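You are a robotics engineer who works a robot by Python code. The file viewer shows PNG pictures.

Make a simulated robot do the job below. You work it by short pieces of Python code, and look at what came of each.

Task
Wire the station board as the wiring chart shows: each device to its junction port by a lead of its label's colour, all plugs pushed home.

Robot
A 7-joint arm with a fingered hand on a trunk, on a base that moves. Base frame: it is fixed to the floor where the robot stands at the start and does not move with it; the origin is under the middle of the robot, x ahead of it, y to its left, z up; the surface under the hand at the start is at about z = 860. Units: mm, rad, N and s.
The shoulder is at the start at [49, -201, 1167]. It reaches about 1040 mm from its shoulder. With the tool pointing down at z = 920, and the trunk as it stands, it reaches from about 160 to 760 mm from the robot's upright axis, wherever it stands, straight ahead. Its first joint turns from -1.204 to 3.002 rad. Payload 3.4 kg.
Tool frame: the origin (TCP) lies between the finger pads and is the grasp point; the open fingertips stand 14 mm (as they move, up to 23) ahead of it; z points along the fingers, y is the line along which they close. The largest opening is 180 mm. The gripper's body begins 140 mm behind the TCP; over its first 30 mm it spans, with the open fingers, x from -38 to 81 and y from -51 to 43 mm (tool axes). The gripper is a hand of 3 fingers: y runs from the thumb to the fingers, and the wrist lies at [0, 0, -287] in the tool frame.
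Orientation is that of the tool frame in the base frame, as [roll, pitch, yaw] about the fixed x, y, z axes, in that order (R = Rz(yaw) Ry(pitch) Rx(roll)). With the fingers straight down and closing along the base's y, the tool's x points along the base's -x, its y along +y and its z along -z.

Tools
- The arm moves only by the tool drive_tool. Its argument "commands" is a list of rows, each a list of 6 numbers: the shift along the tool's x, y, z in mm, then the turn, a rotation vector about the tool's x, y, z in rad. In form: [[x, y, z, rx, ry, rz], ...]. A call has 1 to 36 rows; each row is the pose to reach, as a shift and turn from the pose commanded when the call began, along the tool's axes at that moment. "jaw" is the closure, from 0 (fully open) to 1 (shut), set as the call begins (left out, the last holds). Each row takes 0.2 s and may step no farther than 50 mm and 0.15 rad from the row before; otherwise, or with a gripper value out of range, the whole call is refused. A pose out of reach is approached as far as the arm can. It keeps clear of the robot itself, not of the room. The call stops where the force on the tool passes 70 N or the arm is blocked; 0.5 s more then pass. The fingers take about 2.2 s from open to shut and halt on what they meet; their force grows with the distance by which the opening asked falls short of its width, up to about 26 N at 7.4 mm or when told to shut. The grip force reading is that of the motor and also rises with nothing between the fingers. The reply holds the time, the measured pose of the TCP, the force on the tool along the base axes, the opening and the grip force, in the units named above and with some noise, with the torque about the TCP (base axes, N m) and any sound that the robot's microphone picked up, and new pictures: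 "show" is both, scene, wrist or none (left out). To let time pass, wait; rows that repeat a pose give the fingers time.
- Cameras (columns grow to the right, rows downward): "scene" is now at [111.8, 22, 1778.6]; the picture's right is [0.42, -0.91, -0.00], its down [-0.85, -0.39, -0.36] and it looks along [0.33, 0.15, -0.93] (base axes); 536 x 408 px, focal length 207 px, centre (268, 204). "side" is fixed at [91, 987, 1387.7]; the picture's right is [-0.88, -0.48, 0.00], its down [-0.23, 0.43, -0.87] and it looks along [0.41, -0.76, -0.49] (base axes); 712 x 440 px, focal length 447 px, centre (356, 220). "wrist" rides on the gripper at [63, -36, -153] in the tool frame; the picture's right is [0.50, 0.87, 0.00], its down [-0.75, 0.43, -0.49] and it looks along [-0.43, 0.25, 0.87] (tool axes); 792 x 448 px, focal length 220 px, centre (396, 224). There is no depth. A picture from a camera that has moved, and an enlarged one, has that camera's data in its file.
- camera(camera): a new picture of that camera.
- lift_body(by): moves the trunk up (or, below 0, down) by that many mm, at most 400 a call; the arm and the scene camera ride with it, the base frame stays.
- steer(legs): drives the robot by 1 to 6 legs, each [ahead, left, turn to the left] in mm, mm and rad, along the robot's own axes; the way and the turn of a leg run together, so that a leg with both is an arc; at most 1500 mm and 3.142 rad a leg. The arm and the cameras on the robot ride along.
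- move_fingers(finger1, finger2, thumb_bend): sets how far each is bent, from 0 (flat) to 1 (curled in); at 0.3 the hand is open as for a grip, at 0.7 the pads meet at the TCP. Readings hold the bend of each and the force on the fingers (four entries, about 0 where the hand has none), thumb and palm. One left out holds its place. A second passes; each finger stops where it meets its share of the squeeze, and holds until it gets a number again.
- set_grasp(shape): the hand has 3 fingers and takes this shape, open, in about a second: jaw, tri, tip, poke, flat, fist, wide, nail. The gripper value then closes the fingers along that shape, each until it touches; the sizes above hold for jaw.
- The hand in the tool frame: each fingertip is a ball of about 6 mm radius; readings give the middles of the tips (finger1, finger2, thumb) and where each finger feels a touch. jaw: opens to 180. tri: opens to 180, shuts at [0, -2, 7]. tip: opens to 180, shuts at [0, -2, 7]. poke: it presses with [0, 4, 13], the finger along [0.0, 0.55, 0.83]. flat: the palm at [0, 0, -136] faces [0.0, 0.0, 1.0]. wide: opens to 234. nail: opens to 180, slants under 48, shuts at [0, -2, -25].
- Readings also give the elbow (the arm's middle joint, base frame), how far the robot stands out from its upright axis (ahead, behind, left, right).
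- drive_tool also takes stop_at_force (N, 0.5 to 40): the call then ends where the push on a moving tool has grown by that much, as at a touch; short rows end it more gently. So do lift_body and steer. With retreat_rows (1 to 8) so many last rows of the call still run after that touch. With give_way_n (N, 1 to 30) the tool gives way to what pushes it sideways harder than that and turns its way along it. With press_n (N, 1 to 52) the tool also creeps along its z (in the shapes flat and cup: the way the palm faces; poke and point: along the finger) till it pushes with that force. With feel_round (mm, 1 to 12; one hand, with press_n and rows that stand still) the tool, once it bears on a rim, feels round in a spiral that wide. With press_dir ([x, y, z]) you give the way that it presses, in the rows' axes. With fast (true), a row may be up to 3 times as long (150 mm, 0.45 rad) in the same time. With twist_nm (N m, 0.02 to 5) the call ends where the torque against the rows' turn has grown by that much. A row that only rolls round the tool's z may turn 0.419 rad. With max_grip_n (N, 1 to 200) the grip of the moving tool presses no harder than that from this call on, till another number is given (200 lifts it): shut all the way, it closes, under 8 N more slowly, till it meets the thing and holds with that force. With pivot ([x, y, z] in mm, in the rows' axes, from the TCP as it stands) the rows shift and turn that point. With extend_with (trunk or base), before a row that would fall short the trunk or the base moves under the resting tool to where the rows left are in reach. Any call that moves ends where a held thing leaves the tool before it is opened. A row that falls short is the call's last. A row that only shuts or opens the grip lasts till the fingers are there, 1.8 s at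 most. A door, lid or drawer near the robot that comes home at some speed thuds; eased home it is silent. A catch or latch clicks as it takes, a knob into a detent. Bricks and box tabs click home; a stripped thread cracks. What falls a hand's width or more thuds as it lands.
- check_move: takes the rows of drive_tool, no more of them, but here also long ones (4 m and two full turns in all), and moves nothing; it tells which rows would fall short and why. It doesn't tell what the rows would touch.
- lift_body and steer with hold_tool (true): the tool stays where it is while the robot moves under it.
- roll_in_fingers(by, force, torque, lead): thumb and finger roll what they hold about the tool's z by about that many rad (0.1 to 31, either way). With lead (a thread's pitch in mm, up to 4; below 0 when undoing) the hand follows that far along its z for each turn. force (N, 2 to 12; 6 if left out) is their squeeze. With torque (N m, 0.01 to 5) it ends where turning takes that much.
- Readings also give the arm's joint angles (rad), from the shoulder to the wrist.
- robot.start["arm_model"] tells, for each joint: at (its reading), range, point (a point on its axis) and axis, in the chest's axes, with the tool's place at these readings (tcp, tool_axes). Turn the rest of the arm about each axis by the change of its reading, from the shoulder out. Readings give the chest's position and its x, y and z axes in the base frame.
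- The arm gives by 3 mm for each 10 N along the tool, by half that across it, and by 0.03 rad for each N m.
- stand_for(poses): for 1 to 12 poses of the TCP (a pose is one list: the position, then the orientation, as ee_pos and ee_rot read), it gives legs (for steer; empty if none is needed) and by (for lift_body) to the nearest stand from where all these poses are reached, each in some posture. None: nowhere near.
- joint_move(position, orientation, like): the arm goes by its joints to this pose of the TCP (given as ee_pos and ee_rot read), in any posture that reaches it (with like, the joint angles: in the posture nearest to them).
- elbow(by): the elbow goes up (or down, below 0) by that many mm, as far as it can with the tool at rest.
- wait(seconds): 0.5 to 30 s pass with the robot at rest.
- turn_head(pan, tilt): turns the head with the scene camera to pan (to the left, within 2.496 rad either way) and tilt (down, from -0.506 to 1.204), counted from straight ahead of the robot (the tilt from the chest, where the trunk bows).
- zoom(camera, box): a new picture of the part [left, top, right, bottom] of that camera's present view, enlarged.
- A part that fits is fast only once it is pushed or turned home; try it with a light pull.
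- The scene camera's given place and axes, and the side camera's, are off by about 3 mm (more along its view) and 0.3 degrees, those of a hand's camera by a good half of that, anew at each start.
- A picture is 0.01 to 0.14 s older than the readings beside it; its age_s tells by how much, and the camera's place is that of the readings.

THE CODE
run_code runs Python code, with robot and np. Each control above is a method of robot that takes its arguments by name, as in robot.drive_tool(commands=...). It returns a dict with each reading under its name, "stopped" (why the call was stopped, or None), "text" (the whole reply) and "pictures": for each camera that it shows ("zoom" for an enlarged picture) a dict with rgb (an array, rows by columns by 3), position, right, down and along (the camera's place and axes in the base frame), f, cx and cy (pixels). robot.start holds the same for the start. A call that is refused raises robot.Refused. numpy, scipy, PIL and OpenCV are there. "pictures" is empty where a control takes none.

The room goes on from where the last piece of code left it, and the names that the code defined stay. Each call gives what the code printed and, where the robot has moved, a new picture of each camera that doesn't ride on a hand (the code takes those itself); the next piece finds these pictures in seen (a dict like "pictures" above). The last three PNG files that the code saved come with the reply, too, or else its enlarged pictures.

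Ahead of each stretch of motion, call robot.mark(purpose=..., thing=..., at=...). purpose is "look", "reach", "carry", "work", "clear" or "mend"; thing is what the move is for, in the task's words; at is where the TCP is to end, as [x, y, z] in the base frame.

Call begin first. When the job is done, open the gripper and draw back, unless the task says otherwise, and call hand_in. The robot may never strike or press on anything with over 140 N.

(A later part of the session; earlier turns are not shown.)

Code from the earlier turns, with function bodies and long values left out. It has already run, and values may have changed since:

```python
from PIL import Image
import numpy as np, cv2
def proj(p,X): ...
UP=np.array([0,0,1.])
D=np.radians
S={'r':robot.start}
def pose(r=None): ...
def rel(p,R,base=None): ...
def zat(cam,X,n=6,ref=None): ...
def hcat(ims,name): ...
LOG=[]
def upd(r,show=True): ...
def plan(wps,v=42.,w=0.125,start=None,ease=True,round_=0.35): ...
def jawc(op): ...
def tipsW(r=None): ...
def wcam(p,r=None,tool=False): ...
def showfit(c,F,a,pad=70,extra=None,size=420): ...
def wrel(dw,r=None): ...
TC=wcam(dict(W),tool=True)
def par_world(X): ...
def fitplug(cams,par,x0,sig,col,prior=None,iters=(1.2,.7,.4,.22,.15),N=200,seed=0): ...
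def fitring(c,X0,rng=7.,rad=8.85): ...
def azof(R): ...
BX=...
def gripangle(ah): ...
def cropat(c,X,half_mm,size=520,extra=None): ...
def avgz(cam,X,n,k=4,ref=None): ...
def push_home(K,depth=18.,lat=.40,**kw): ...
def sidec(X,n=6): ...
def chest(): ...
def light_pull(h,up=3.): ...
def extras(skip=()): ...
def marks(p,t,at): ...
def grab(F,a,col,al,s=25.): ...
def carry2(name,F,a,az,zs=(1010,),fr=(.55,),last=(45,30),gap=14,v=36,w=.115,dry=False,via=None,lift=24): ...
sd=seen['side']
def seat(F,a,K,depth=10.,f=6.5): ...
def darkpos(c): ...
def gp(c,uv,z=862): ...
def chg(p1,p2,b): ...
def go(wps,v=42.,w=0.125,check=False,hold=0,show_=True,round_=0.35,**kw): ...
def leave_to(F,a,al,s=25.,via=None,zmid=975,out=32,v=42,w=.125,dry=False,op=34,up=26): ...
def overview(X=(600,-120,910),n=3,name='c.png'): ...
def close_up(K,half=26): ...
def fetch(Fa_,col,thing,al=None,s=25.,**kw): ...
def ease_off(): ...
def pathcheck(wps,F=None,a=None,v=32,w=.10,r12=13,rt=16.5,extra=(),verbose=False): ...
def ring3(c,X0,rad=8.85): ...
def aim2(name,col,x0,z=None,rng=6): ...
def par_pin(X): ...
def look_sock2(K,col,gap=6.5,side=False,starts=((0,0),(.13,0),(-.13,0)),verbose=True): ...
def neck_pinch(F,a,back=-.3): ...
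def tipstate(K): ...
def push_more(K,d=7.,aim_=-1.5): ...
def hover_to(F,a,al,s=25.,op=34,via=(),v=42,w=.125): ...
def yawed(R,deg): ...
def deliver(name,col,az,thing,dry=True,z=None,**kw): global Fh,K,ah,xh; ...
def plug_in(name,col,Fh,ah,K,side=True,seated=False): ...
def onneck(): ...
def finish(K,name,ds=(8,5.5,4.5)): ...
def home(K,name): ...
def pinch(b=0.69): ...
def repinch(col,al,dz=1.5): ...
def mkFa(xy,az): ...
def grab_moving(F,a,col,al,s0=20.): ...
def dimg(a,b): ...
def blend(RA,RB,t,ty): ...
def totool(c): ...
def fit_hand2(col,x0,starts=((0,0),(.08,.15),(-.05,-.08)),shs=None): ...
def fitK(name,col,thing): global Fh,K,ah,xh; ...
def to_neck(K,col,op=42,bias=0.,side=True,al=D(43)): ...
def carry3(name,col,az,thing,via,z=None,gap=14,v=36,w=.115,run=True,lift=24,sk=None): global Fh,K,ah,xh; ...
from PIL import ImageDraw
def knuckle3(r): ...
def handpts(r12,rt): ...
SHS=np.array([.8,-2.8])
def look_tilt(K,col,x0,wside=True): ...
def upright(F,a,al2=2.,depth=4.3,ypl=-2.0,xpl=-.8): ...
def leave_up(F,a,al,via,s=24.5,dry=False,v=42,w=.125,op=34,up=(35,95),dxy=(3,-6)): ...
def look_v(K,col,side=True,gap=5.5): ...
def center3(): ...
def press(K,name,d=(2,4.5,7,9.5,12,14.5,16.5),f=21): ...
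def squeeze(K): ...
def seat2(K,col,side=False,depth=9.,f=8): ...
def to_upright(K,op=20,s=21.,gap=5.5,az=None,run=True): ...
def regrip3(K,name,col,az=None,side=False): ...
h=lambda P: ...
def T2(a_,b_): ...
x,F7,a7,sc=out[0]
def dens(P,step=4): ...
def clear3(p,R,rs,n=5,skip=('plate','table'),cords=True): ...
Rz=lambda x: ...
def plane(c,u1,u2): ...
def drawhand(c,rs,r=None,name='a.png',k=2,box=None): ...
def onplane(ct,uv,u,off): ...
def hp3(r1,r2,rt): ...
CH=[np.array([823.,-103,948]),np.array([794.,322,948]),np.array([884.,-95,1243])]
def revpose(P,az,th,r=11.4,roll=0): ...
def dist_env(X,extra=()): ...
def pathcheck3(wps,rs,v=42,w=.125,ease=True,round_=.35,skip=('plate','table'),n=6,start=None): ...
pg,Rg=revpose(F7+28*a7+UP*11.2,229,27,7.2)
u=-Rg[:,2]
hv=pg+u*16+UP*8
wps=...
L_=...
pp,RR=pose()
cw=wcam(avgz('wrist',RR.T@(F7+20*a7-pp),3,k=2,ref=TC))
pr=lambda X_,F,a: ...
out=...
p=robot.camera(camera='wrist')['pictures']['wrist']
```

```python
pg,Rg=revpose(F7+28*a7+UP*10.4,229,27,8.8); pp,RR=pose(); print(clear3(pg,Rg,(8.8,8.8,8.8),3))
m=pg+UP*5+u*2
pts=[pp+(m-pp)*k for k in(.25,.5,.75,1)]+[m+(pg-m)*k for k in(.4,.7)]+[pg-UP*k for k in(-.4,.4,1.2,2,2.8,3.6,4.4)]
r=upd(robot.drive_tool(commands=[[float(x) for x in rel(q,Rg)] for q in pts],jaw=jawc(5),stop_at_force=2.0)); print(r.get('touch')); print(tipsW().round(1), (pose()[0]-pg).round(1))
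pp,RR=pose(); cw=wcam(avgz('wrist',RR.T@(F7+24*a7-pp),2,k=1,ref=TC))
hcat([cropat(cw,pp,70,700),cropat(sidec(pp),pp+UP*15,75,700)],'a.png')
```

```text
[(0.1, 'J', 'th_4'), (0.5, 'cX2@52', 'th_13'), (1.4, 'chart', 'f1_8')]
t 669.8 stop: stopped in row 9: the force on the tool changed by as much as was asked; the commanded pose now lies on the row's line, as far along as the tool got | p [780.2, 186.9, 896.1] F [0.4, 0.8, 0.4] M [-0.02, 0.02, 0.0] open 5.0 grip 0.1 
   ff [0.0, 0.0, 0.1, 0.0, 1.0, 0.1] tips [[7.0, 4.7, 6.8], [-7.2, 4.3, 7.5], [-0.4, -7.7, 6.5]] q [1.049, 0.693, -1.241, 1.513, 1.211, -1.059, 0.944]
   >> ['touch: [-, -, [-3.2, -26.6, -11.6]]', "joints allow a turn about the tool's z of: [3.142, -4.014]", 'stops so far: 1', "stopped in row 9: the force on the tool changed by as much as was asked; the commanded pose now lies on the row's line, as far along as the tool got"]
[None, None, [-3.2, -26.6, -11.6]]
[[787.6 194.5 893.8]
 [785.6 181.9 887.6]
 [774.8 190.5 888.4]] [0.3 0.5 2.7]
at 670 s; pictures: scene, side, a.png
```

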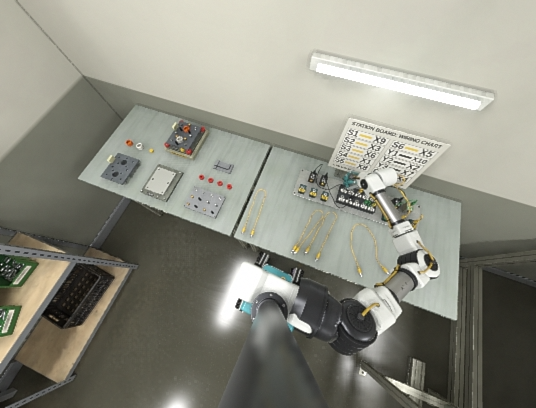

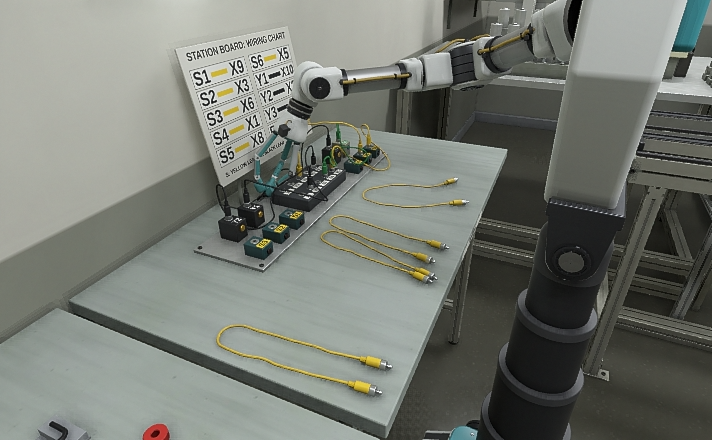

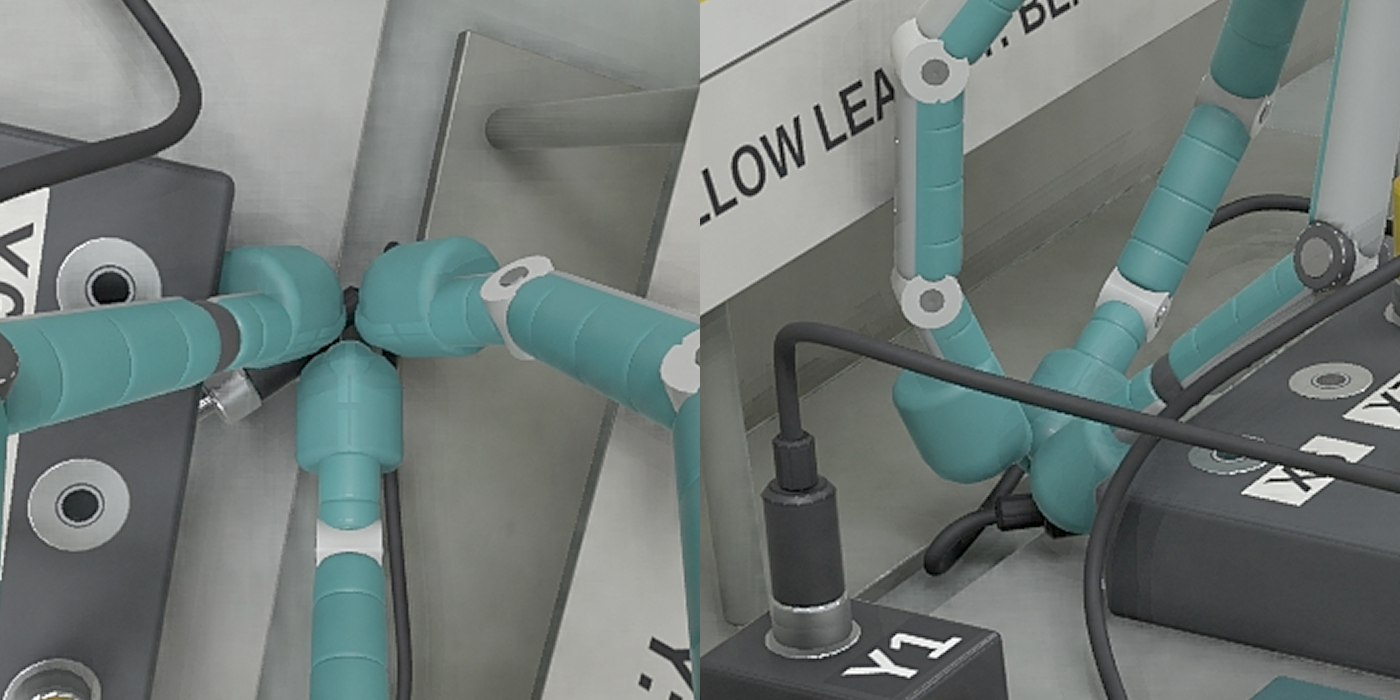

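```python
pp,RR=pose(); print('touch',pp+RR@np.array(r['touch'][2]))
cw=wcam(avgz('wrist',RR.T@(F7+10*a7-pp),3,k=2,ref=TC))
print('X6',fitring(cw,np.array([730.3,186.8,898.7]),5),'X7',fitring(cw,np.array([732.9,147.1,898.7]),5))
out=sorted([fitplug([cw],par_world,[*(F7+16*a7),D(224),.0],(2,2,.5,.08,.02),'black',prior=pr,N=260,seed=i,iters=(1.,.7,.4,.25,.2)) for i in range(2)],key=lambda o:-o[3])
for o in out: print(o[0][:3].round(1),np.degrees(o[0][3:]).round(1),round(o[3],3))
showfit(cw,out[0][1],out[0][2],size=600,pad=150).save('a.png')
pw2=wcam(robot.camera(camera='wrist')['pictures']['wrist']); im=Image.fromarray(pw2['rgb']).resize((1584,896),Image.LANCZOS); d=ImageDraw.Draw(im)
d.line([tuple(proj(pw2,CH[0]+(CH[1]-CH[0])*t)*2) for t in (.35,.95)],fill='red'); im.save('b.png')
```

```text
touch [751.17 186.3  899.13]
X6 (array([731.9, 188.7, 898.7]), 0.9856081008911133) X7 (array([734.7, 149.3, 898.7]), 1.2936644554138184)
[771.6 178.8 874.9] [224.6  -0.1] 0.37
[771.6 178.8 874.9] [224.6  -0.1] 0.37
at 670 s; pictures: a.png, b.png
```

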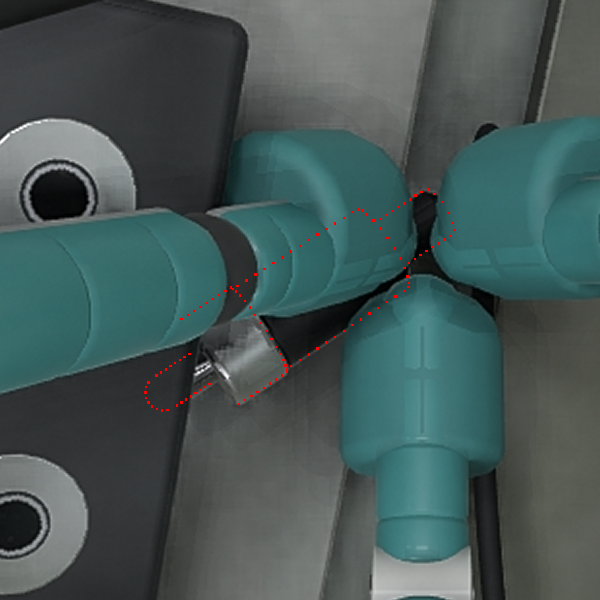

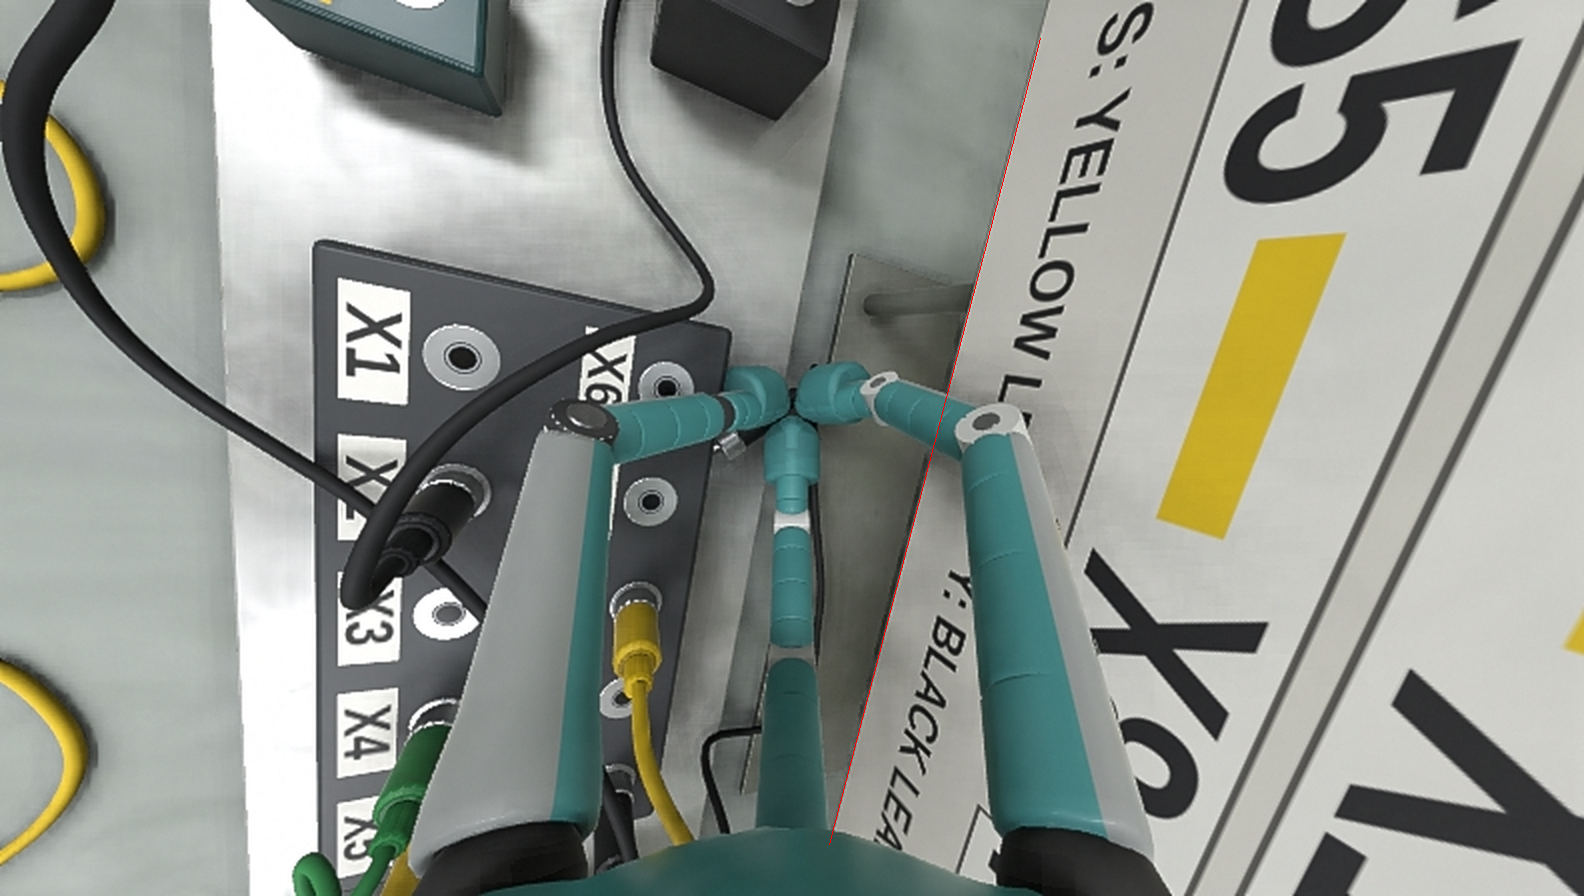

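```python
BX['J']['c']=np.array([701.7,105.5,882.25]); BX['J']['h']=np.array([53.5,105,16.25])
r=upd(robot.drive_tool(commands=[wrel([1.0,.6,-1.2]),wrel([1.3,1.2,-2.6]),wrel([1.3,1.5,-3.8]),wrel([1.3,1.5,-5.0])],stop_at_force=4.)); pp,RR=pose()
print(tipsW().round(1),[None if t is None else (pp+RR@np.array(t)).round(1).tolist() for t in r.get('touch') or []])
```

```text
t 671.6 stop: stopped in row 4: the force on the tool changed by as much as was asked; the commanded pose now lies on the row's line, as far along as the tool got | p [782.9, 189.5, 893.7] F [2.0, 0.2, 2.4] M [-0.02, 0.06, 0.0] open 5.7 grip 0.1 
   ff [0.3, 0.1, 0.0, 0.1, 3.4, 0.1] tips [[7.0, 4.7, 6.8], [-7.2, 4.3, 7.5], [-0.4, -7.7, 6.5]] q [1.047, 0.684, -1.239, 1.503, 1.211, -1.058, 0.939]
   >> ['touch: [-, -, [-3.1, -25.4, -10.4]]', "joints allow a turn about the tool's z of: [3.142, -4.014]", 'stops so far: 1', "stopped in row 4: the force on the tool changed by as much as was asked; the commanded pose now lies on the row's line, as far along as the tool got"]
[[790.3 197.1 891.4]
 [788.3 184.5 885.2]
 [777.5 193.1 886. ]] [None, None, [755.4, 189.1, 896.0]]
at 672 s; pictures: scene, side
```

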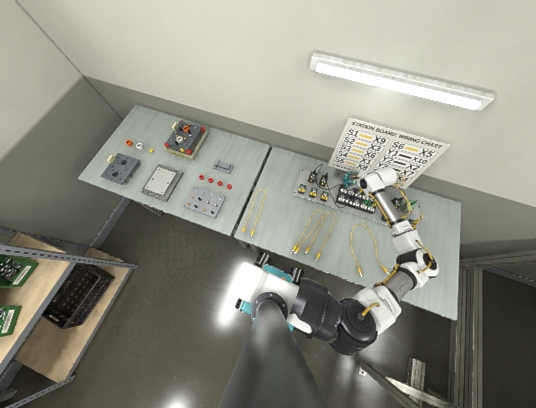

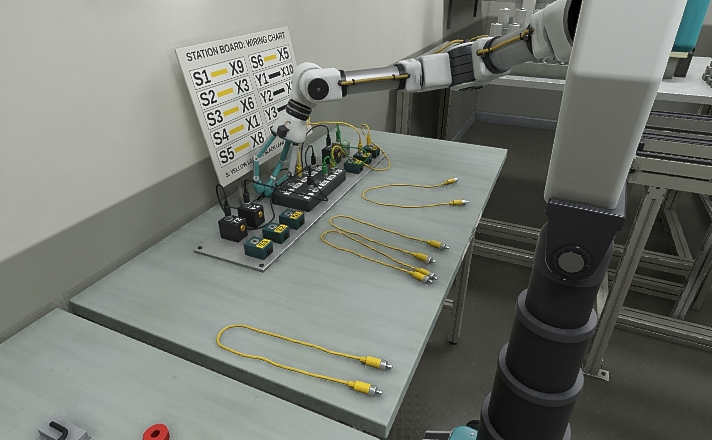

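```python
pp,RR=pose(); print('now',clear3(pp,RR,(8.4,8.4,7.7),4))
cw=wcam(avgz('wrist',RR.T@(F7+10*a7-pp),3,k=2,ref=TC))
out=sorted([fitplug([cw],par_world,[771.6,178.8,875,D(224.6),.0],(2,2,.5,.08,.02),'black',prior=pr,N=260,seed=i,iters=(1.,.7,.4,.25,.2)) for i in range(2)],key=lambda o:-o[3])
for o in out: print(o[0][:3].round(1),np.degrees(o[0][3:]).round(1),round(o[3],3))
showfit(cw,out[0][1],out[0][2],size=600,pad=150).save('a.png')
def place_between(R,rs,y=186,mj=.5,mc=.5):
    # lowest TCP (x,z) that keeps the given gaps to box and chart
    best=None
    for x_ in np.arange(770,792,1.):
        for z_ in np.arange(884,906,1.):
            cl=dict((k,d) for d,k,n in clear3(np.array([x_,y,z_]),R,rs,9,cords=False))
            if cl.get('J',9)>=mj and cl.get('chart',9)>=mc:
                if best is None or z_<best[2]: best=np.array([x_,y,z_])
                break
    return best
for az_,th in ((229,27),(220,29),(212,31),(205,33),(212,36),(220,34)):
    R=revpose([0,0,0],az_,th)[1]
    for r2 in (22,32):
        p=place_between(R,(8.4,r2,7.7),mj=0,mc=-1)
        if p is not None: print(az_,th,r2,p,'f2 tip',(p+R@[-.866*r2,.5*r2,7]).round(1),'thumb',(p+R@[0,-7.7,7]).round(1),clear3(p,R,(8.4,r2,7.7),5)[:5])
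```

```text
now [(-1.1, 'chart', 'f1_8'), (1.0, 'cX2@56', 'th_13'), (1.2, 'J', 'th_4'), (15.1, 'cX8@48', 'f2_21')]
[772.1 179.1 874.8] [225.   -0.4] 0.378
[772.1 179.1 874.9] [225.   -0.3] 0.378
229 27 22 [782. 186. 893.] f2 tip [792.  168.5 881.8] thumb [776.8 190.2 885. ] [(-0.3, 'chart', 'f1_8'), (-0.0, 'J', 'th_4'), (2.8, 'cX2@52', 'th_13'), (11.0, 'cX8@48', 'f2_21'), (26.9, 'plugX2', 'th_14')]
229 27 32 [782. 186. 893.] f2 tip [795.6 159.5 879.5] thumb [776.8 190.2 885. ] [(-0.3, 'chart', 'f1_8'), (-0.0, 'J', 'th_4'), (2.8, 'cX2@52', 'th_13'), (10.7, 'cX8@48', 'f2_21'), (26.9, 'plugX2', 'th_14')]
220 29 22 [782. 186. 894.] f2 tip [789.5 167.4 882.5] thumb [777.7 191.1 886. ] [(-5.6, 'cX2@60', 'th_13'), (-0.6, 'chart', 'f1_8'), (0.4, 'J', 'th_4'), (2.7, 'cX8@40', 'f2_19'), (16.7, 'plugX8', 'f2_14')]
220 29 32 [782. 186. 894.] f2 tip [791.7 158.  880.1] thumb [777.7 191.1 886. ] [(-5.6, 'cX2@60', 'th_13'), (-0.6, 'chart', 'f1_8'), (0.4, 'J', 'th_4'), (1.7, 'cX8@44', 'f2_20'), (17.3, 'plugX8', 'f2_15')]
212 31 22 [782. 186. 894.] f2 tip [787.2 166.8 882.3] thumb [778.7 191.8 886. ] [(-7.9, 'cX2@72', 'th_12'), (-2.8, 'cX8@28', 'f2_18'), (-0.7, 'chart', 'f1_7'), (0.2, 'J', 'th_4'), (4.4, 'plugX8', 'f2_14')]
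212 31 32 [782. 186. 894.] f2 tip [788.1 157.1 879.8] thumb [778.7 191.8 886. ] [(-7.9, 'cX2@72', 'th_12'), (-4.7, 'cX8@28', 'f2_18'), (-0.7, 'chart', 'f1_7'), (0.2, 'J', 'th_4'), (4.5, 'plugX8', 'f2_14')]
205 33 22 [783. 186. 893.] f2 tip [786.1 166.4 881.1] thumb [780.7 192.3 885. ] [(-7.6, 'cX2@84', 'th_11'), (-4.9, 'plugX8', 'f2_14'), (-3.8, 'cX8@8', 'f2_15'), (-0.6, 'chart', 'f1_7'), (0.6, 'J', 'th_4')]
205 33 32 [783. 186. 893.] f2 tip [786.  156.8 878.4] thumb [780.7 192.3 885. ] [(-7.6, 'cX2@84', 'th_11'), (-6.9, 'cX8@12', 'f2_16'), (-6.3, 'plugX8', 'f2_14'), (-0.6, 'chart', 'f1_7'), (0.6, 'J', 'th_4')]
212 36 22 [784. 186. 894.] f2 tip [790.  167.3 881.9] thumb [781.3 192.2 886.1] [(-8.6, 'cX8@24', 'f2_18'), (-8.0, 'cX2@60', 'th_14'), (0.0, 'J', 'th_4'), (0.2, 'chart', 'f1_7'), (0.3, 'plugX8', 'f2_15')]
212 36 32 [784. 186. 894.] f2 tip [791.2 157.8 878.9] thumb [781.3 192.2 886.1] [(-9.5, 'cX8@24', 'f2_18'), (-8.0, 'cX2@60', 'th_14'), (0.0, 'J', 'th_4'), (0.2, 'chart', 'f1_7'), (0.5, 'plugX8', 'f2_15')]
220 34 22 [785. 186. 893.] f2 tip [793.3 168.1 881. ] thumb [781.3 191.6 885. ] [(-4.6, 'cX8@40', 'f2_20'), (-3.6, 'cX2@64', 'th_13'), (-0.2, 'chart', 'f1_7'), (0.2, 'J', 'th_4'), (13.1, 'plugX8', 'f2_15')]
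220 34 32 [785. 186. 893.] f2 tip [795.7 158.8 878.3] thumb [781.3 191.6 885. ] [(-5.4, 'cX8@40', 'f2_20'), (-3.6, 'cX2@64', 'th_13'), (-0.2, 'chart', 'f1_7'), (0.2, 'J', 'th_4'), (13.7, 'plugX8', 'f2_16')]
at 672 s; pictures: a.png
```

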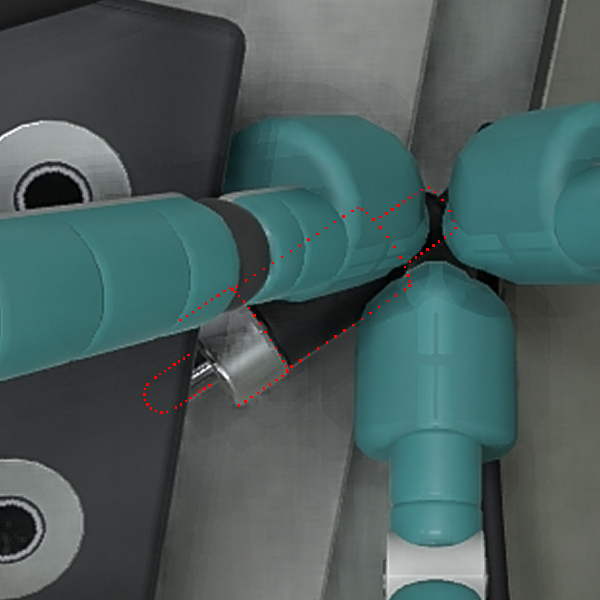

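```python
bend=lambda r_: float(.7-(r_-6.3)/226)
F7,a7=out[0][1],out[0][2]; nr=np.array([a7[1],-a7[0],0])
def sl(X): return [round(float((X-F7)@a7),1),round(float((X-F7)@nr),1),round(float(X[2]),1)]
RA=revpose([0,0,0],221,28)[1]; f2=lambda r_: np.array([-.866*r_,.5*r_,7])
pA=np.array([784.6,170.5,875.3])-RA@f2(50); print('pA',pA.round(1))
wA=[(pp+[-.3,4,2.5],RR),(pp+[-2,20,3.],blend(RR,RA,.6,.6)),(pA+[2.5,-3,1.5],blend(RR,RA,.95,.95)),(pA,RA)]
for q,Q in plan(wA,v=7,w=.04,ease=False,round_=.2): print(q.round(1),'f2',(q+Q@f2(50)).round(1),sl(q+Q@f2(50)),clear3(q,Q,(8.4,50,7.7),4))
print('closed',sl(pA+RA@f2(19)),sl(pA+RA@[0,-17,7]),clear3(pA,RA,(16,19,17),4),clear3(pA-UP*7,RA,(16,19,17),4))
```

```text
pA [770.4 215.5 893.2]
[782.4 195.5 896.2] f2 [802.  152.4 878.9] [18.2, 40.1, 878.9] [(-1.5, 'cX2@60', 'th_13'), (-1.4, 'chart', 'f1_7'), (3.2, 'J', 'th_4'), (16.6, 'cX8@48', 'f2_20')]
[781.7 202.1 896.5] f2 [799.9 158.4 879. ] [21.0, 34.3, 879.0] [(-2.5, 'cX2@76', 'th_11'), (-1.7, 'chart', 'f1_7'), (3.2, 'J', 'th_4'), (18.8, 'cX8@40', 'f2_19')]
[780.6 208.6 896.6] f2 [797.3 164.3 878.9] [23.4, 28.3, 878.9] [(-1.9, 'cX2@92', 'th_9'), (-1.4, 'chart', 'f1_7'), (3.0, 'J', 'th_4'), (17.0, 'post', 'f1_5')]
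[775.2 211.6 895.3] f2 [790.4 166.9 877.5] [20.3, 21.6, 877.5] [(-4.0, 'cX2@100', 'th_7'), (-1.1, 'J', 'th_3'), (3.2, 'chart', 'f1_7'), (17.1, 'cX8@24', 'f2_17')]
[770.4 215.5 893.2] f2 [784.6 170.5 875.3] [18.8, 14.9, 875.3] [(-3.7, 'cX2@116', 'th_5'), (-1.2, 'J', 'th_3'), (7.5, 'chart', 'f1_8'), (15.2, 'plugX8', 'f2_14')]
closed [34.2, -10.9, 882.6] [37.2, -41.9, 883.0] [(-4.3, 'cX2@120', 'th_4'), (2.1, 'J', 'th_3'), (3.6, 'chart', 'f1_7'), (17.4, 'post', 'f1_5')] [(-6.9, 'cX2@128', 'th_4'), (1.3, 'J', 'th_5'), (4.3, 'chart', 'f1_8'), (17.4, 'post', 'f1_5')]
at 672 s; pictures: none, as the robot has not moved
```

```python
r=upd(robot.move_fingers(finger2=bend(56))); T=np.array(r['fingertips']); r2=np.hypot(*T[1,:2]); print(tipsW().round(1))
pp,RR=pose(); pA=np.array([784.3,170.0,875.6])-RA@T[1]; print(pA)
wA=[(pp+[-.3,4,3.],RR),(pp+[-2.5,26,4.],blend(RR,RA,.7,.7)),(pA+[2.5,-1.5,1.5],blend(RR,RA,.95,.95)),(pA,RA)]
pl=plan(wA,v=7,w=.04,ease=True,round_=.2); print([(sl(q+Q@T[1]),clear3(q,Q,(8.4,r2,7.7),2,cords=False)) for q,Q in pl])
r=upd(robot.drive_tool(commands=[[float(x) for x in rel(q+UP*.8,Q)] for q,Q in pl],stop_at_force=5)); print(tipsW().round(1),[sl(t) for t in tipsW()])
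pp,RR=pose(); cw=wcam(avgz('wrist',RR.T@(F7+30*a7-pp),2,k=1,ref=TC))
hcat([cropat(cw,F7+30*a7,70,700),cropat(sidec(pp),pp+UP*5,75,700)],'a.png')
```

```text
t 673.1 stop: None | p [782.9, 189.4, 893.6] F [3.3, 1.8, 2.2] M [0.0, 0.1, -0.02] open 0.0 grip 2.1 
   ff [0.2, 0.0, 0.1, 0.0, 3.8, 0.0] tips [[7.3, 4.3, 7.0], [-33.1, 19.1, 8.7], [-0.4, -7.7, 6.5]] q [1.047, 0.686, -1.239, 1.503, 1.211, -1.058, 0.941]
   >> ['mean force: [2.45, 0.67, 2.23]', 'touch: [-, -, [-3.6, -26.2, -10.7]]', 'stops so far: 1']
[[790.  197.4 891.2]
 [799.2 157.7 877.3]
 [777.5 193.  885.9]]
[772.25 203.37 892.26]
[([21.7, 32.3, 879.2], [(-0.9, 'chart', 'f1_7'), (2.6, 'J', 'th_4')]), ([25.1, 27.3, 880.5], [(-1.7, 'chart', 'f1_7'), (3.7, 'J', 'th_4')]), ([28.3, 21.9, 880.7], [(-1.6, 'chart', 'f1_7'), (3.8, 'J', 'th_4')]), ([31.5, 16.5, 880.9], [(-1.6, 'chart', 'f1_7'), (3.9, 'J', 'th_4')]), ([29.7, 14.3, 880.0], [(-0.5, 'chart', 'f1_7'), (2.5, 'J', 'th_4')]), ([23.5, 16.5, 878.3], [(-0.5, 'J', 'th_3'), (2.6, 'chart', 'f1_7')]), ([18.8, 16.8, 876.5], [(-3.8, 'J', 'th_3'), (5.1, 'chart', 'f1_8')]), ([18.2, 15.1, 875.6], [(-5.4, 'J', 'th_3'), (6.3, 'chart', 'f1_8')])]
t 675.5 stop: stopped in row 8: the force on the tool changed by as much as was asked; the commanded pose now lies on the row's line, as far along as the tool got | p [776.3, 203.8, 898.3] F [1.8, -0.3, 2.8] M [0.07, 0.07, 0.04] open 0.2 grip 1.1 
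   ff [0.0, 0.1, 0.0, 0.1, 2.9, 0.0] tips [[7.3, 4.3, 7.0], [-48.3, 28.0, 6.9], [-0.2, -9.2, 6.6]] q [1.009, 0.689, -1.232, 1.593, 1.073, -1.051, 1.178]
   >> ['touch: [-, -, [-2.8, -25.2, -9.1]]', "joints allow a turn about the tool's z of: [2.967, -4.363]", 'stops so far: 1', "stopped in row 8: the force on the tool changed by as much as was asked; the commanded pose now lies on the row's line, as far along as the tool got"]
[[784.4 210.9 896.1]
 [792.5 153.5 879.1]
 [770.3 209.  890.2]] [[47.0, -13.8, 896.1], [12.3, 32.6, 879.1], [35.7, -22.4, 890.2]]
at 676 s; pictures: scene, side, a.png
```

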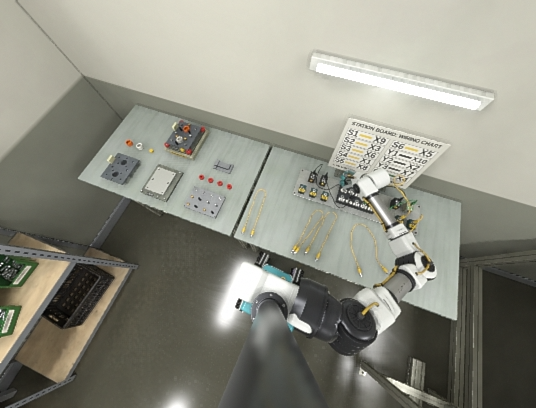

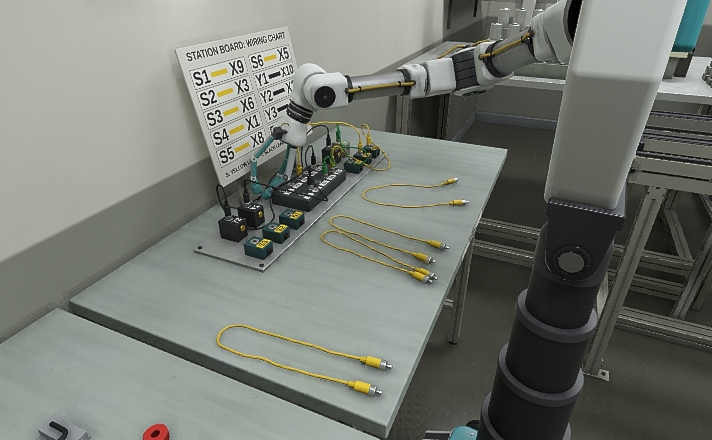

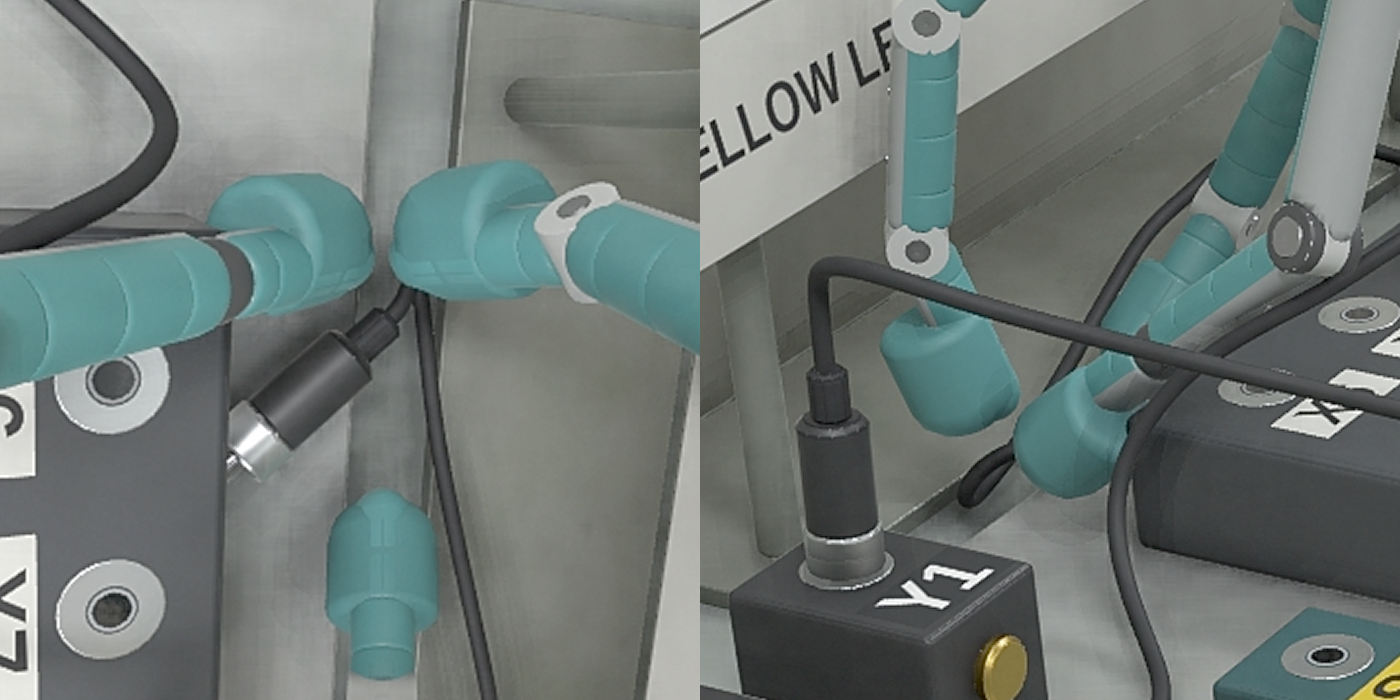

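```python
T=np.array(r['fingertips']); pp,RR=pose(); pA=np.array([784.5,170.5,876.])-RA@T[1]; print(pA)
wA=[(pp+[1,5,1.5],RA),(np.array([774.5,221,898.]),RA),(pA,RA)]
pl=plan(wA,v=6,w=.04,ease=True,round_=.2); print([(sl(q+Q@T[1]),clear3(q,Q,(8.4,56,9),1,cords=False)) for q,Q in pl])
r=upd(robot.drive_tool(commands=[[float(x) for x in rel(q+UP*1.2+[1,0,0],Q)] for q,Q in pl],stop_at_force=5)); print(tipsW().round(1),[sl(t) for t in tipsW()])
pp,RR=pose(); cw=wcam(avgz('wrist',RR.T@(F7+30*a7-pp),2,k=1,ref=TC))
hcat([cropat(cw,F7+30*a7,70,700),cropat(sidec(pp),pp+UP*5,75,700)],'a.png')
```

```text
[768.85 221.02 895.16]
[([14.1, 31.1, 879.8], [(1.4, 'J', 'th_3')]), ([17.3, 27.3, 880.3], [(1.6, 'chart', 'f1_7')]), ([20.1, 23.0, 879.5], [(2.2, 'chart', 'f1_7')]), ([21.8, 18.5, 878.4], [(3.5, 'chart', 'f1_7')]), ([19.6, 15.9, 876.7], [(5.1, 'J', 'th_3')]), ([18.7, 14.9, 876.0], [(5.0, 'J', 'th_3')])]
t 677.3 stop: None | p [768.8, 222.4, 897.1] F [-1.0, -0.2, 0.3] M [0.02, -0.01, 0.03] open 3.2 grip 0.0 
   ff [0.0, 0.1, 0.0, 0.0, 0.0, 0.1] tips [[7.3, 4.3, 7.0], [-48.3, 28.0, 6.9], [0.1, -12.2, 7.9]] q [0.997, 0.67, -1.237, 1.618, 1.033, -1.063, 1.229]
   >> ["joints allow a turn about the tool's z of: [2.793, -4.712]", 'stops so far: 1']
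[[777.  229.4 894.9]
 [784.7 171.9 878. ]
 [760.6 229.3 887.3]] [[54.9, -32.1, 894.9], [19.8, 14.0, 878.0], [43.3, -43.6, 887.3]]
at 677 s; pictures: scene, side, a.png
```

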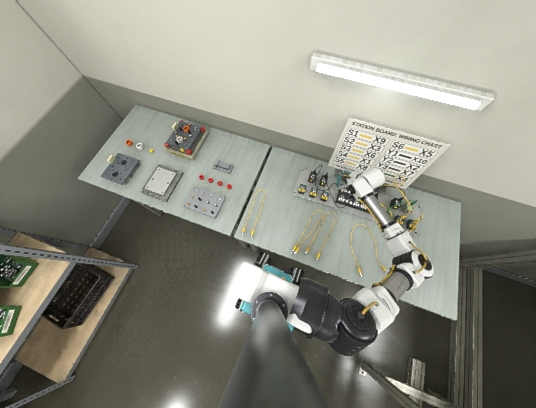

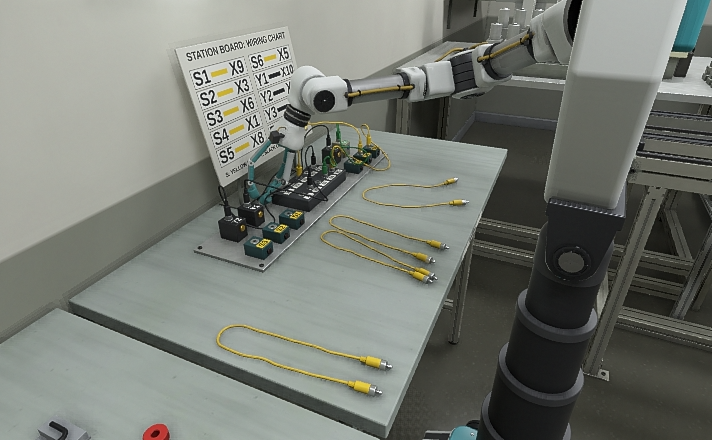

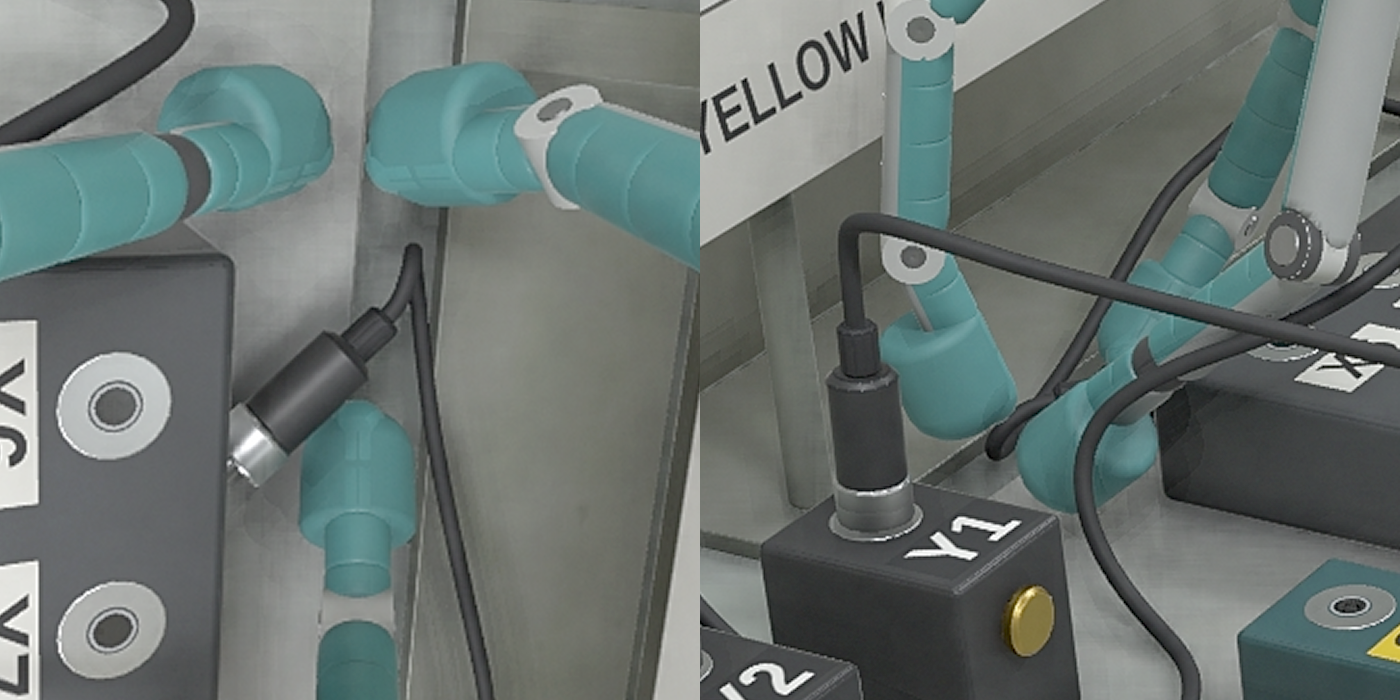

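```python
r=upd(robot.drive_tool(commands=[wrel([0,0,-k]) for k in (2.2,3.6,5,6.5,8,9.3,10.2,10.6)],jaw=jawc(26),stop_at_force=3.5)); print(tipsW().round(1))
pp,RR=pose(); cw=wcam(avgz('wrist',np.array([0,0,7.]),3,k=2,ref=TC))
hcat([cropat(cw,pp,55,700),cropat(sidec(pp),pp+UP*5,75,700)],'a.png')
```

```text
t 679.5 stop: None | p [771.0, 222.2, 887.4] F [1.1, -0.8, 2.5] M [0.05, 0.06, 0.02] open 28.3 grip 0.1 
   ff [0.2, 0.2, 0.0, 0.0, 2.4, 0.0] tips [[16.4, 8.9, 6.6], [-16.9, 10.2, 6.8], [-0.5, -22.8, 6.7]] q [0.986, 0.663, -1.239, 1.602, 1.028, -1.049, 1.22]
   >> ['touch: [-, -, [-3.9, -23.9, 14.0]]', "joints allow a turn about the tool's z of: [2.793, -4.712]", 'stops so far: 1']
[[785.4 235.5 890.4]
 [778.5 205.8 876.9]
 [752.7 232.  875.9]]
at 680 s; pictures: scene, side, a.png
```

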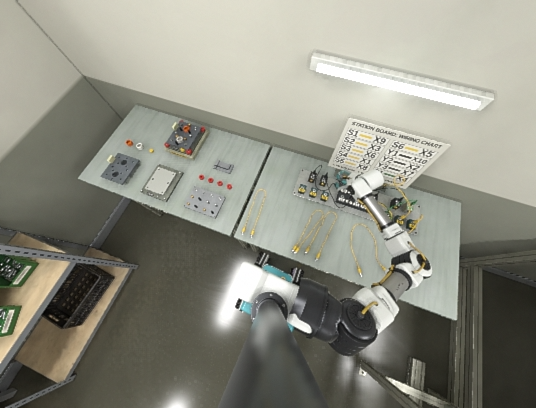

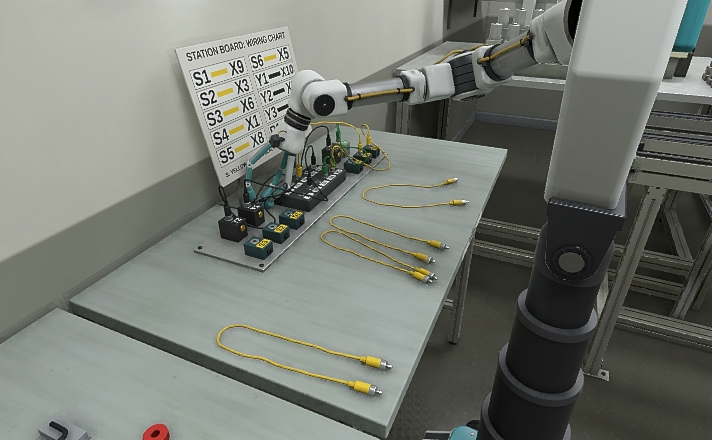

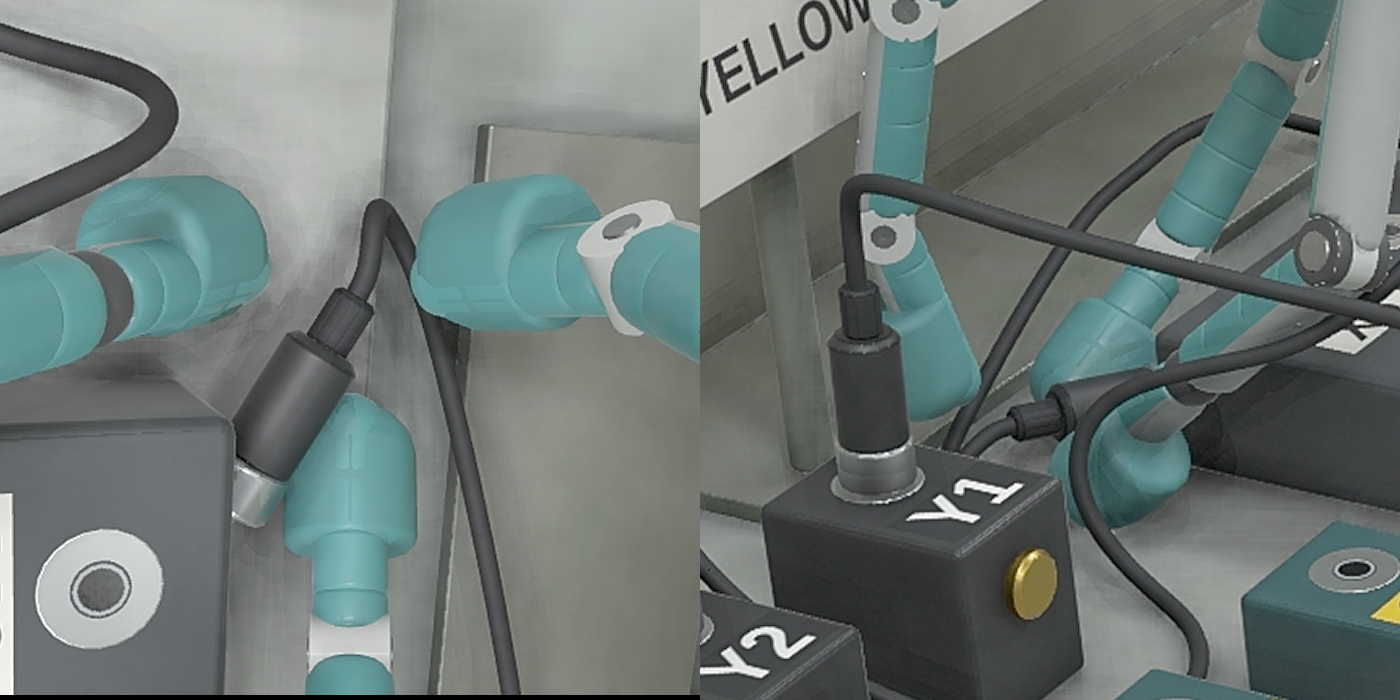

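```python
cs=zat('side',pp,6,ref=sd); cs['shift']=5
pr=lambda X_,F,a: .003*((X_[:,5:]-SHS)**2).sum(1)
out=sorted([fitplug([cw,cs],par_world,[764,205,z_,D(243),el_,*SHS],(3,3,2,.1,.08,1.5,1.5),'black',prior=pr,N=280,seed=i,iters=(1.4,1.,.7,.4,.25,.2)) for i,(z_,el_) in enumerate(((875,0),(879,.1),(879,-.1)))],key=lambda o:-o[3])
for o in out: print(o[0][:3].round(1),np.degrees(o[0][3:5]).round(1),o[0][5:].round(1),round(o[3],3))
x,F7,a7,sc=out[0]; nr=np.array([a7[1],-a7[0],0]); print([sl(t) for t in tipsW()])
hcat([showfit(cw,F7,a7,size=600,pad=100),showfit(cs,F7+x[5]*cs['right']+x[6]*cs['down'],a7,size=600)],'a.png')
```

```text
[768.6 205.2 874.9] [254.    3.3] [ 0.1 -2.7] 0.775
[769.6 204.8 875.3] [256.4   1.8] [-0.1 -2.8] 0.766
[768.2 205.2 876.1] [252.6  -1.3] [-0.6 -2.9] 0.76
[[50.6, 7.8, 890.4], [19.4, 9.4, 876.9], [37.4, -22.6, 875.9]]
at 680 s; pictures: a.png
```

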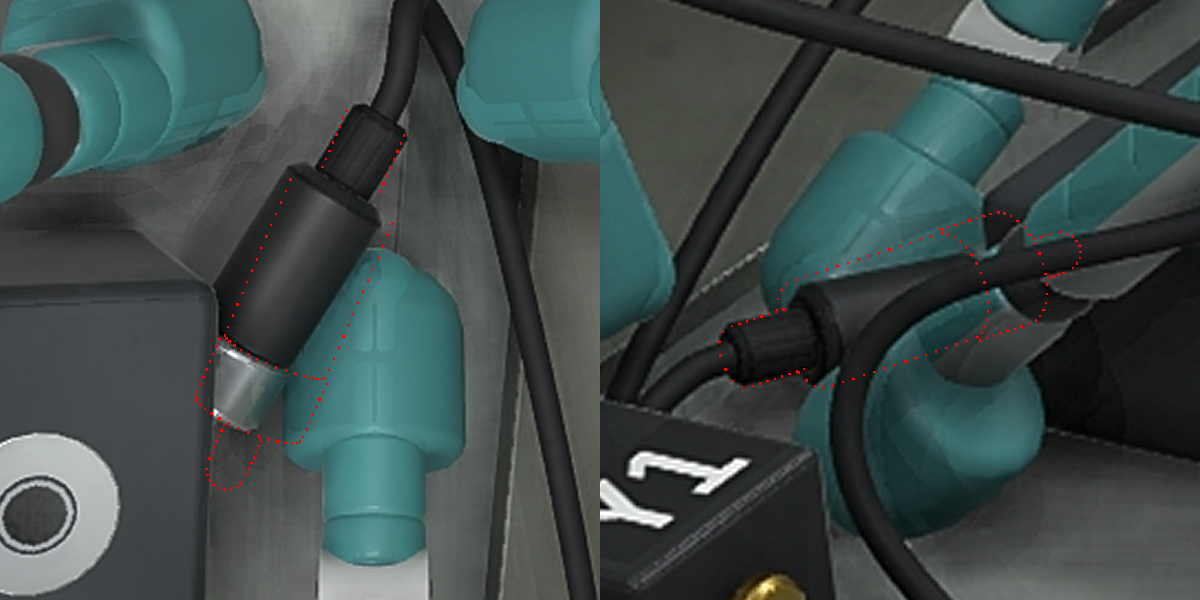

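```python
pr=lambda X_,F,a: .003*((X_[:,5:]-SHS)**2).sum(1)+.03*(F[:,2]-875)**2
out=sorted([fitplug([cw,cs],par_world,[764,206,875,D(az_),0,*SHS],(1.2,1.2,.8,.04,.04,1,1),'black',prior=pr,N=280,seed=i,iters=(.6,.4,.25,.2)) for i,az_ in enumerate((238,242,246))],key=lambda o:-o[3])
for o in out: print(o[0][:3].round(1),np.degrees(o[0][3:5]).round(1),o[0][5:].round(1),round(o[3],3))
x,F7,a7,sc=out[0]; nr=np.array([a7[1],-a7[0],0]); print([sl(t) for t in tipsW()])
hcat([showfit(cw,F7,a7,size=600,pad=100),showfit(cs,F7+x[5]*cs['right']+x[6]*cs['down'],a7,size=600)],'a.png')
```

```text
[764.6 207.1 876.5] [245.6   6.5] [ 0.2 -0.9] 0.789
[764.6 207.1 876.5] [245.6   6.4] [ 0.2 -0.9] 0.789
[764.6 207.1 876.5] [245.6   6.5] [ 0.2 -0.9] 0.789
[[51.8, 7.1, 890.4], [20.6, 13.1, 876.9], [33.6, -21.1, 875.9]]
at 680 s; pictures: a.png
```

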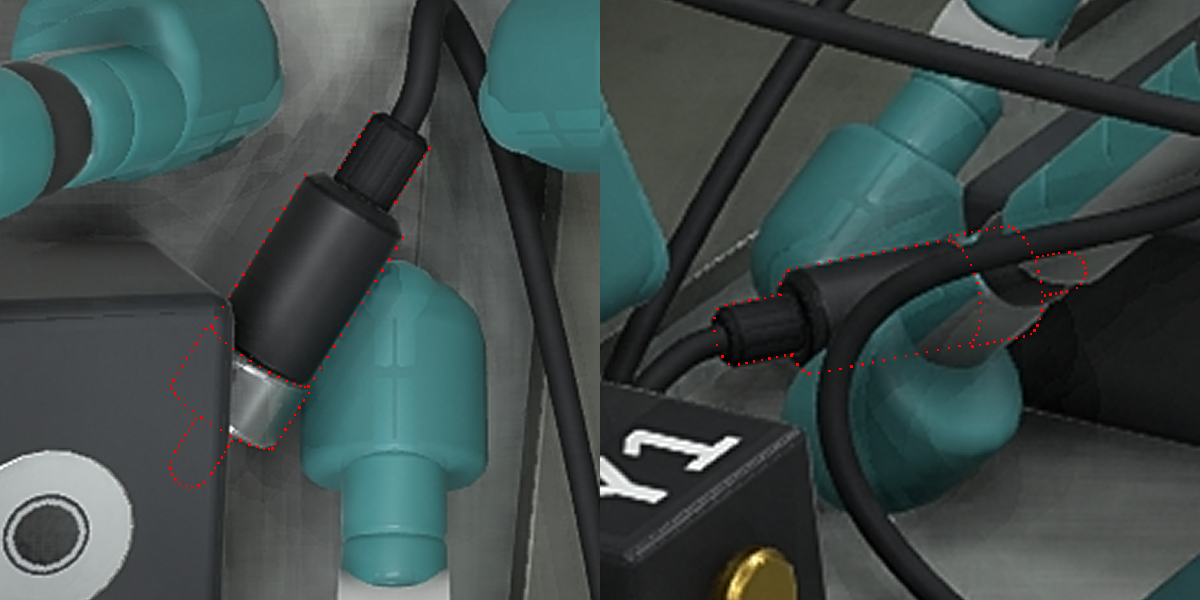

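```python
pp,RR=pose(); print(pp, S['r']['time'], S['r']['force'])
T=np.array(S['r']['fingertips']); P2=pp+RR@T[1]; pl=[]
for k,dz in ((.15,2.2),(.5,2.2),(.85,1.6),(1,.8),(1,.6)):
    Q=Rz(D(13*k))@RR; pl.append((P2+k*(1.2*a7*[1,1,0]-1.0*nr)+UP*dz-Q@T[1],Q))
print([sl(pl[-1][0]+pl[-1][1]@t) for t in T],clear3(*pl[-1],(18.7,19.7,22.8),4))
marks('mend','black plug that came out of X7',pl[-1][0])
r=upd(robot.drive_tool(commands=[[float(x) for x in rel(*q)] for q in pl],stop_at_force=5)); print([sl(t) for t in tipsW()])
pp,RR=pose(); cw=wcam(avgz('wrist',np.array([0,0,7.]),3,k=2,ref=TC)); cs=zat('side',pp,6,ref=sd); cs['shift']=5
x,F7,a7,sc=fitplug([cw,cs],par_world,[*(F7+16*a7),D(245),.1,*SHS],(1.2,1.2,.8,.04,.04,1,1),'black',prior=pr,N=280,iters=(.8,.6,.4,.25,.2)); nr=np.array([a7[1],-a7[0],0]); print(x[:3].round(1),np.degrees(x[3:5]).round(1),sc,[sl(t) for t in tipsW()])
hcat([showfit(cw,F7,a7,size=600,pad=100),showfit(cs,F7+x[5]*cs['right']+x[6]*cs['down'],a7,size=600)],'a.png')
```

```text
[771.  222.2 887.4] 679.5 [1.1, -0.8, 2.5]
[[50.9, -0.4, 891.0], [21.8, 12.1, 877.5], [26.8, -24.1, 876.5]] [(-7.5, 'cX2@136', 'th_2'), (-0.8, 'J', 'th_5'), (9.6, 'chart', 'f1_8'), (22.9, 'post', 'f1_5')]
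t 680.9 stop: None | p [766.3, 221.7, 886.8] F [0.6, -0.2, 0.9] M [0.0, 0.0, -0.02] open 26.1 grip 0.1 
   ff [0.0, 0.4, 0.1, 0.0, 1.2, 0.0] tips [[16.4, 8.9, 6.6], [-16.9, 10.2, 6.8], [0.2, -18.9, 7.5]] q [1.021, 0.663, -1.236, 1.532, 1.213, -1.049, 0.885]
   >> ['touch: [-, -, [-3.5, -20.3, 14.1]]', "joints allow a turn about the tool's z of: [3.142, -3.84]", 'stops so far: 1']
[[50.6, -1.1, 889.7], [21.4, 11.3, 876.3], [28.5, -21.4, 875.8]]
[763.5 207.5 877.1] [249.1   8.9] 0.7231890507316879 [[50.9, 2.1, 889.7], [20.6, 12.8, 876.3], [29.6, -19.3, 875.8]]
at 681 s; pictures: scene, side, a.png
```

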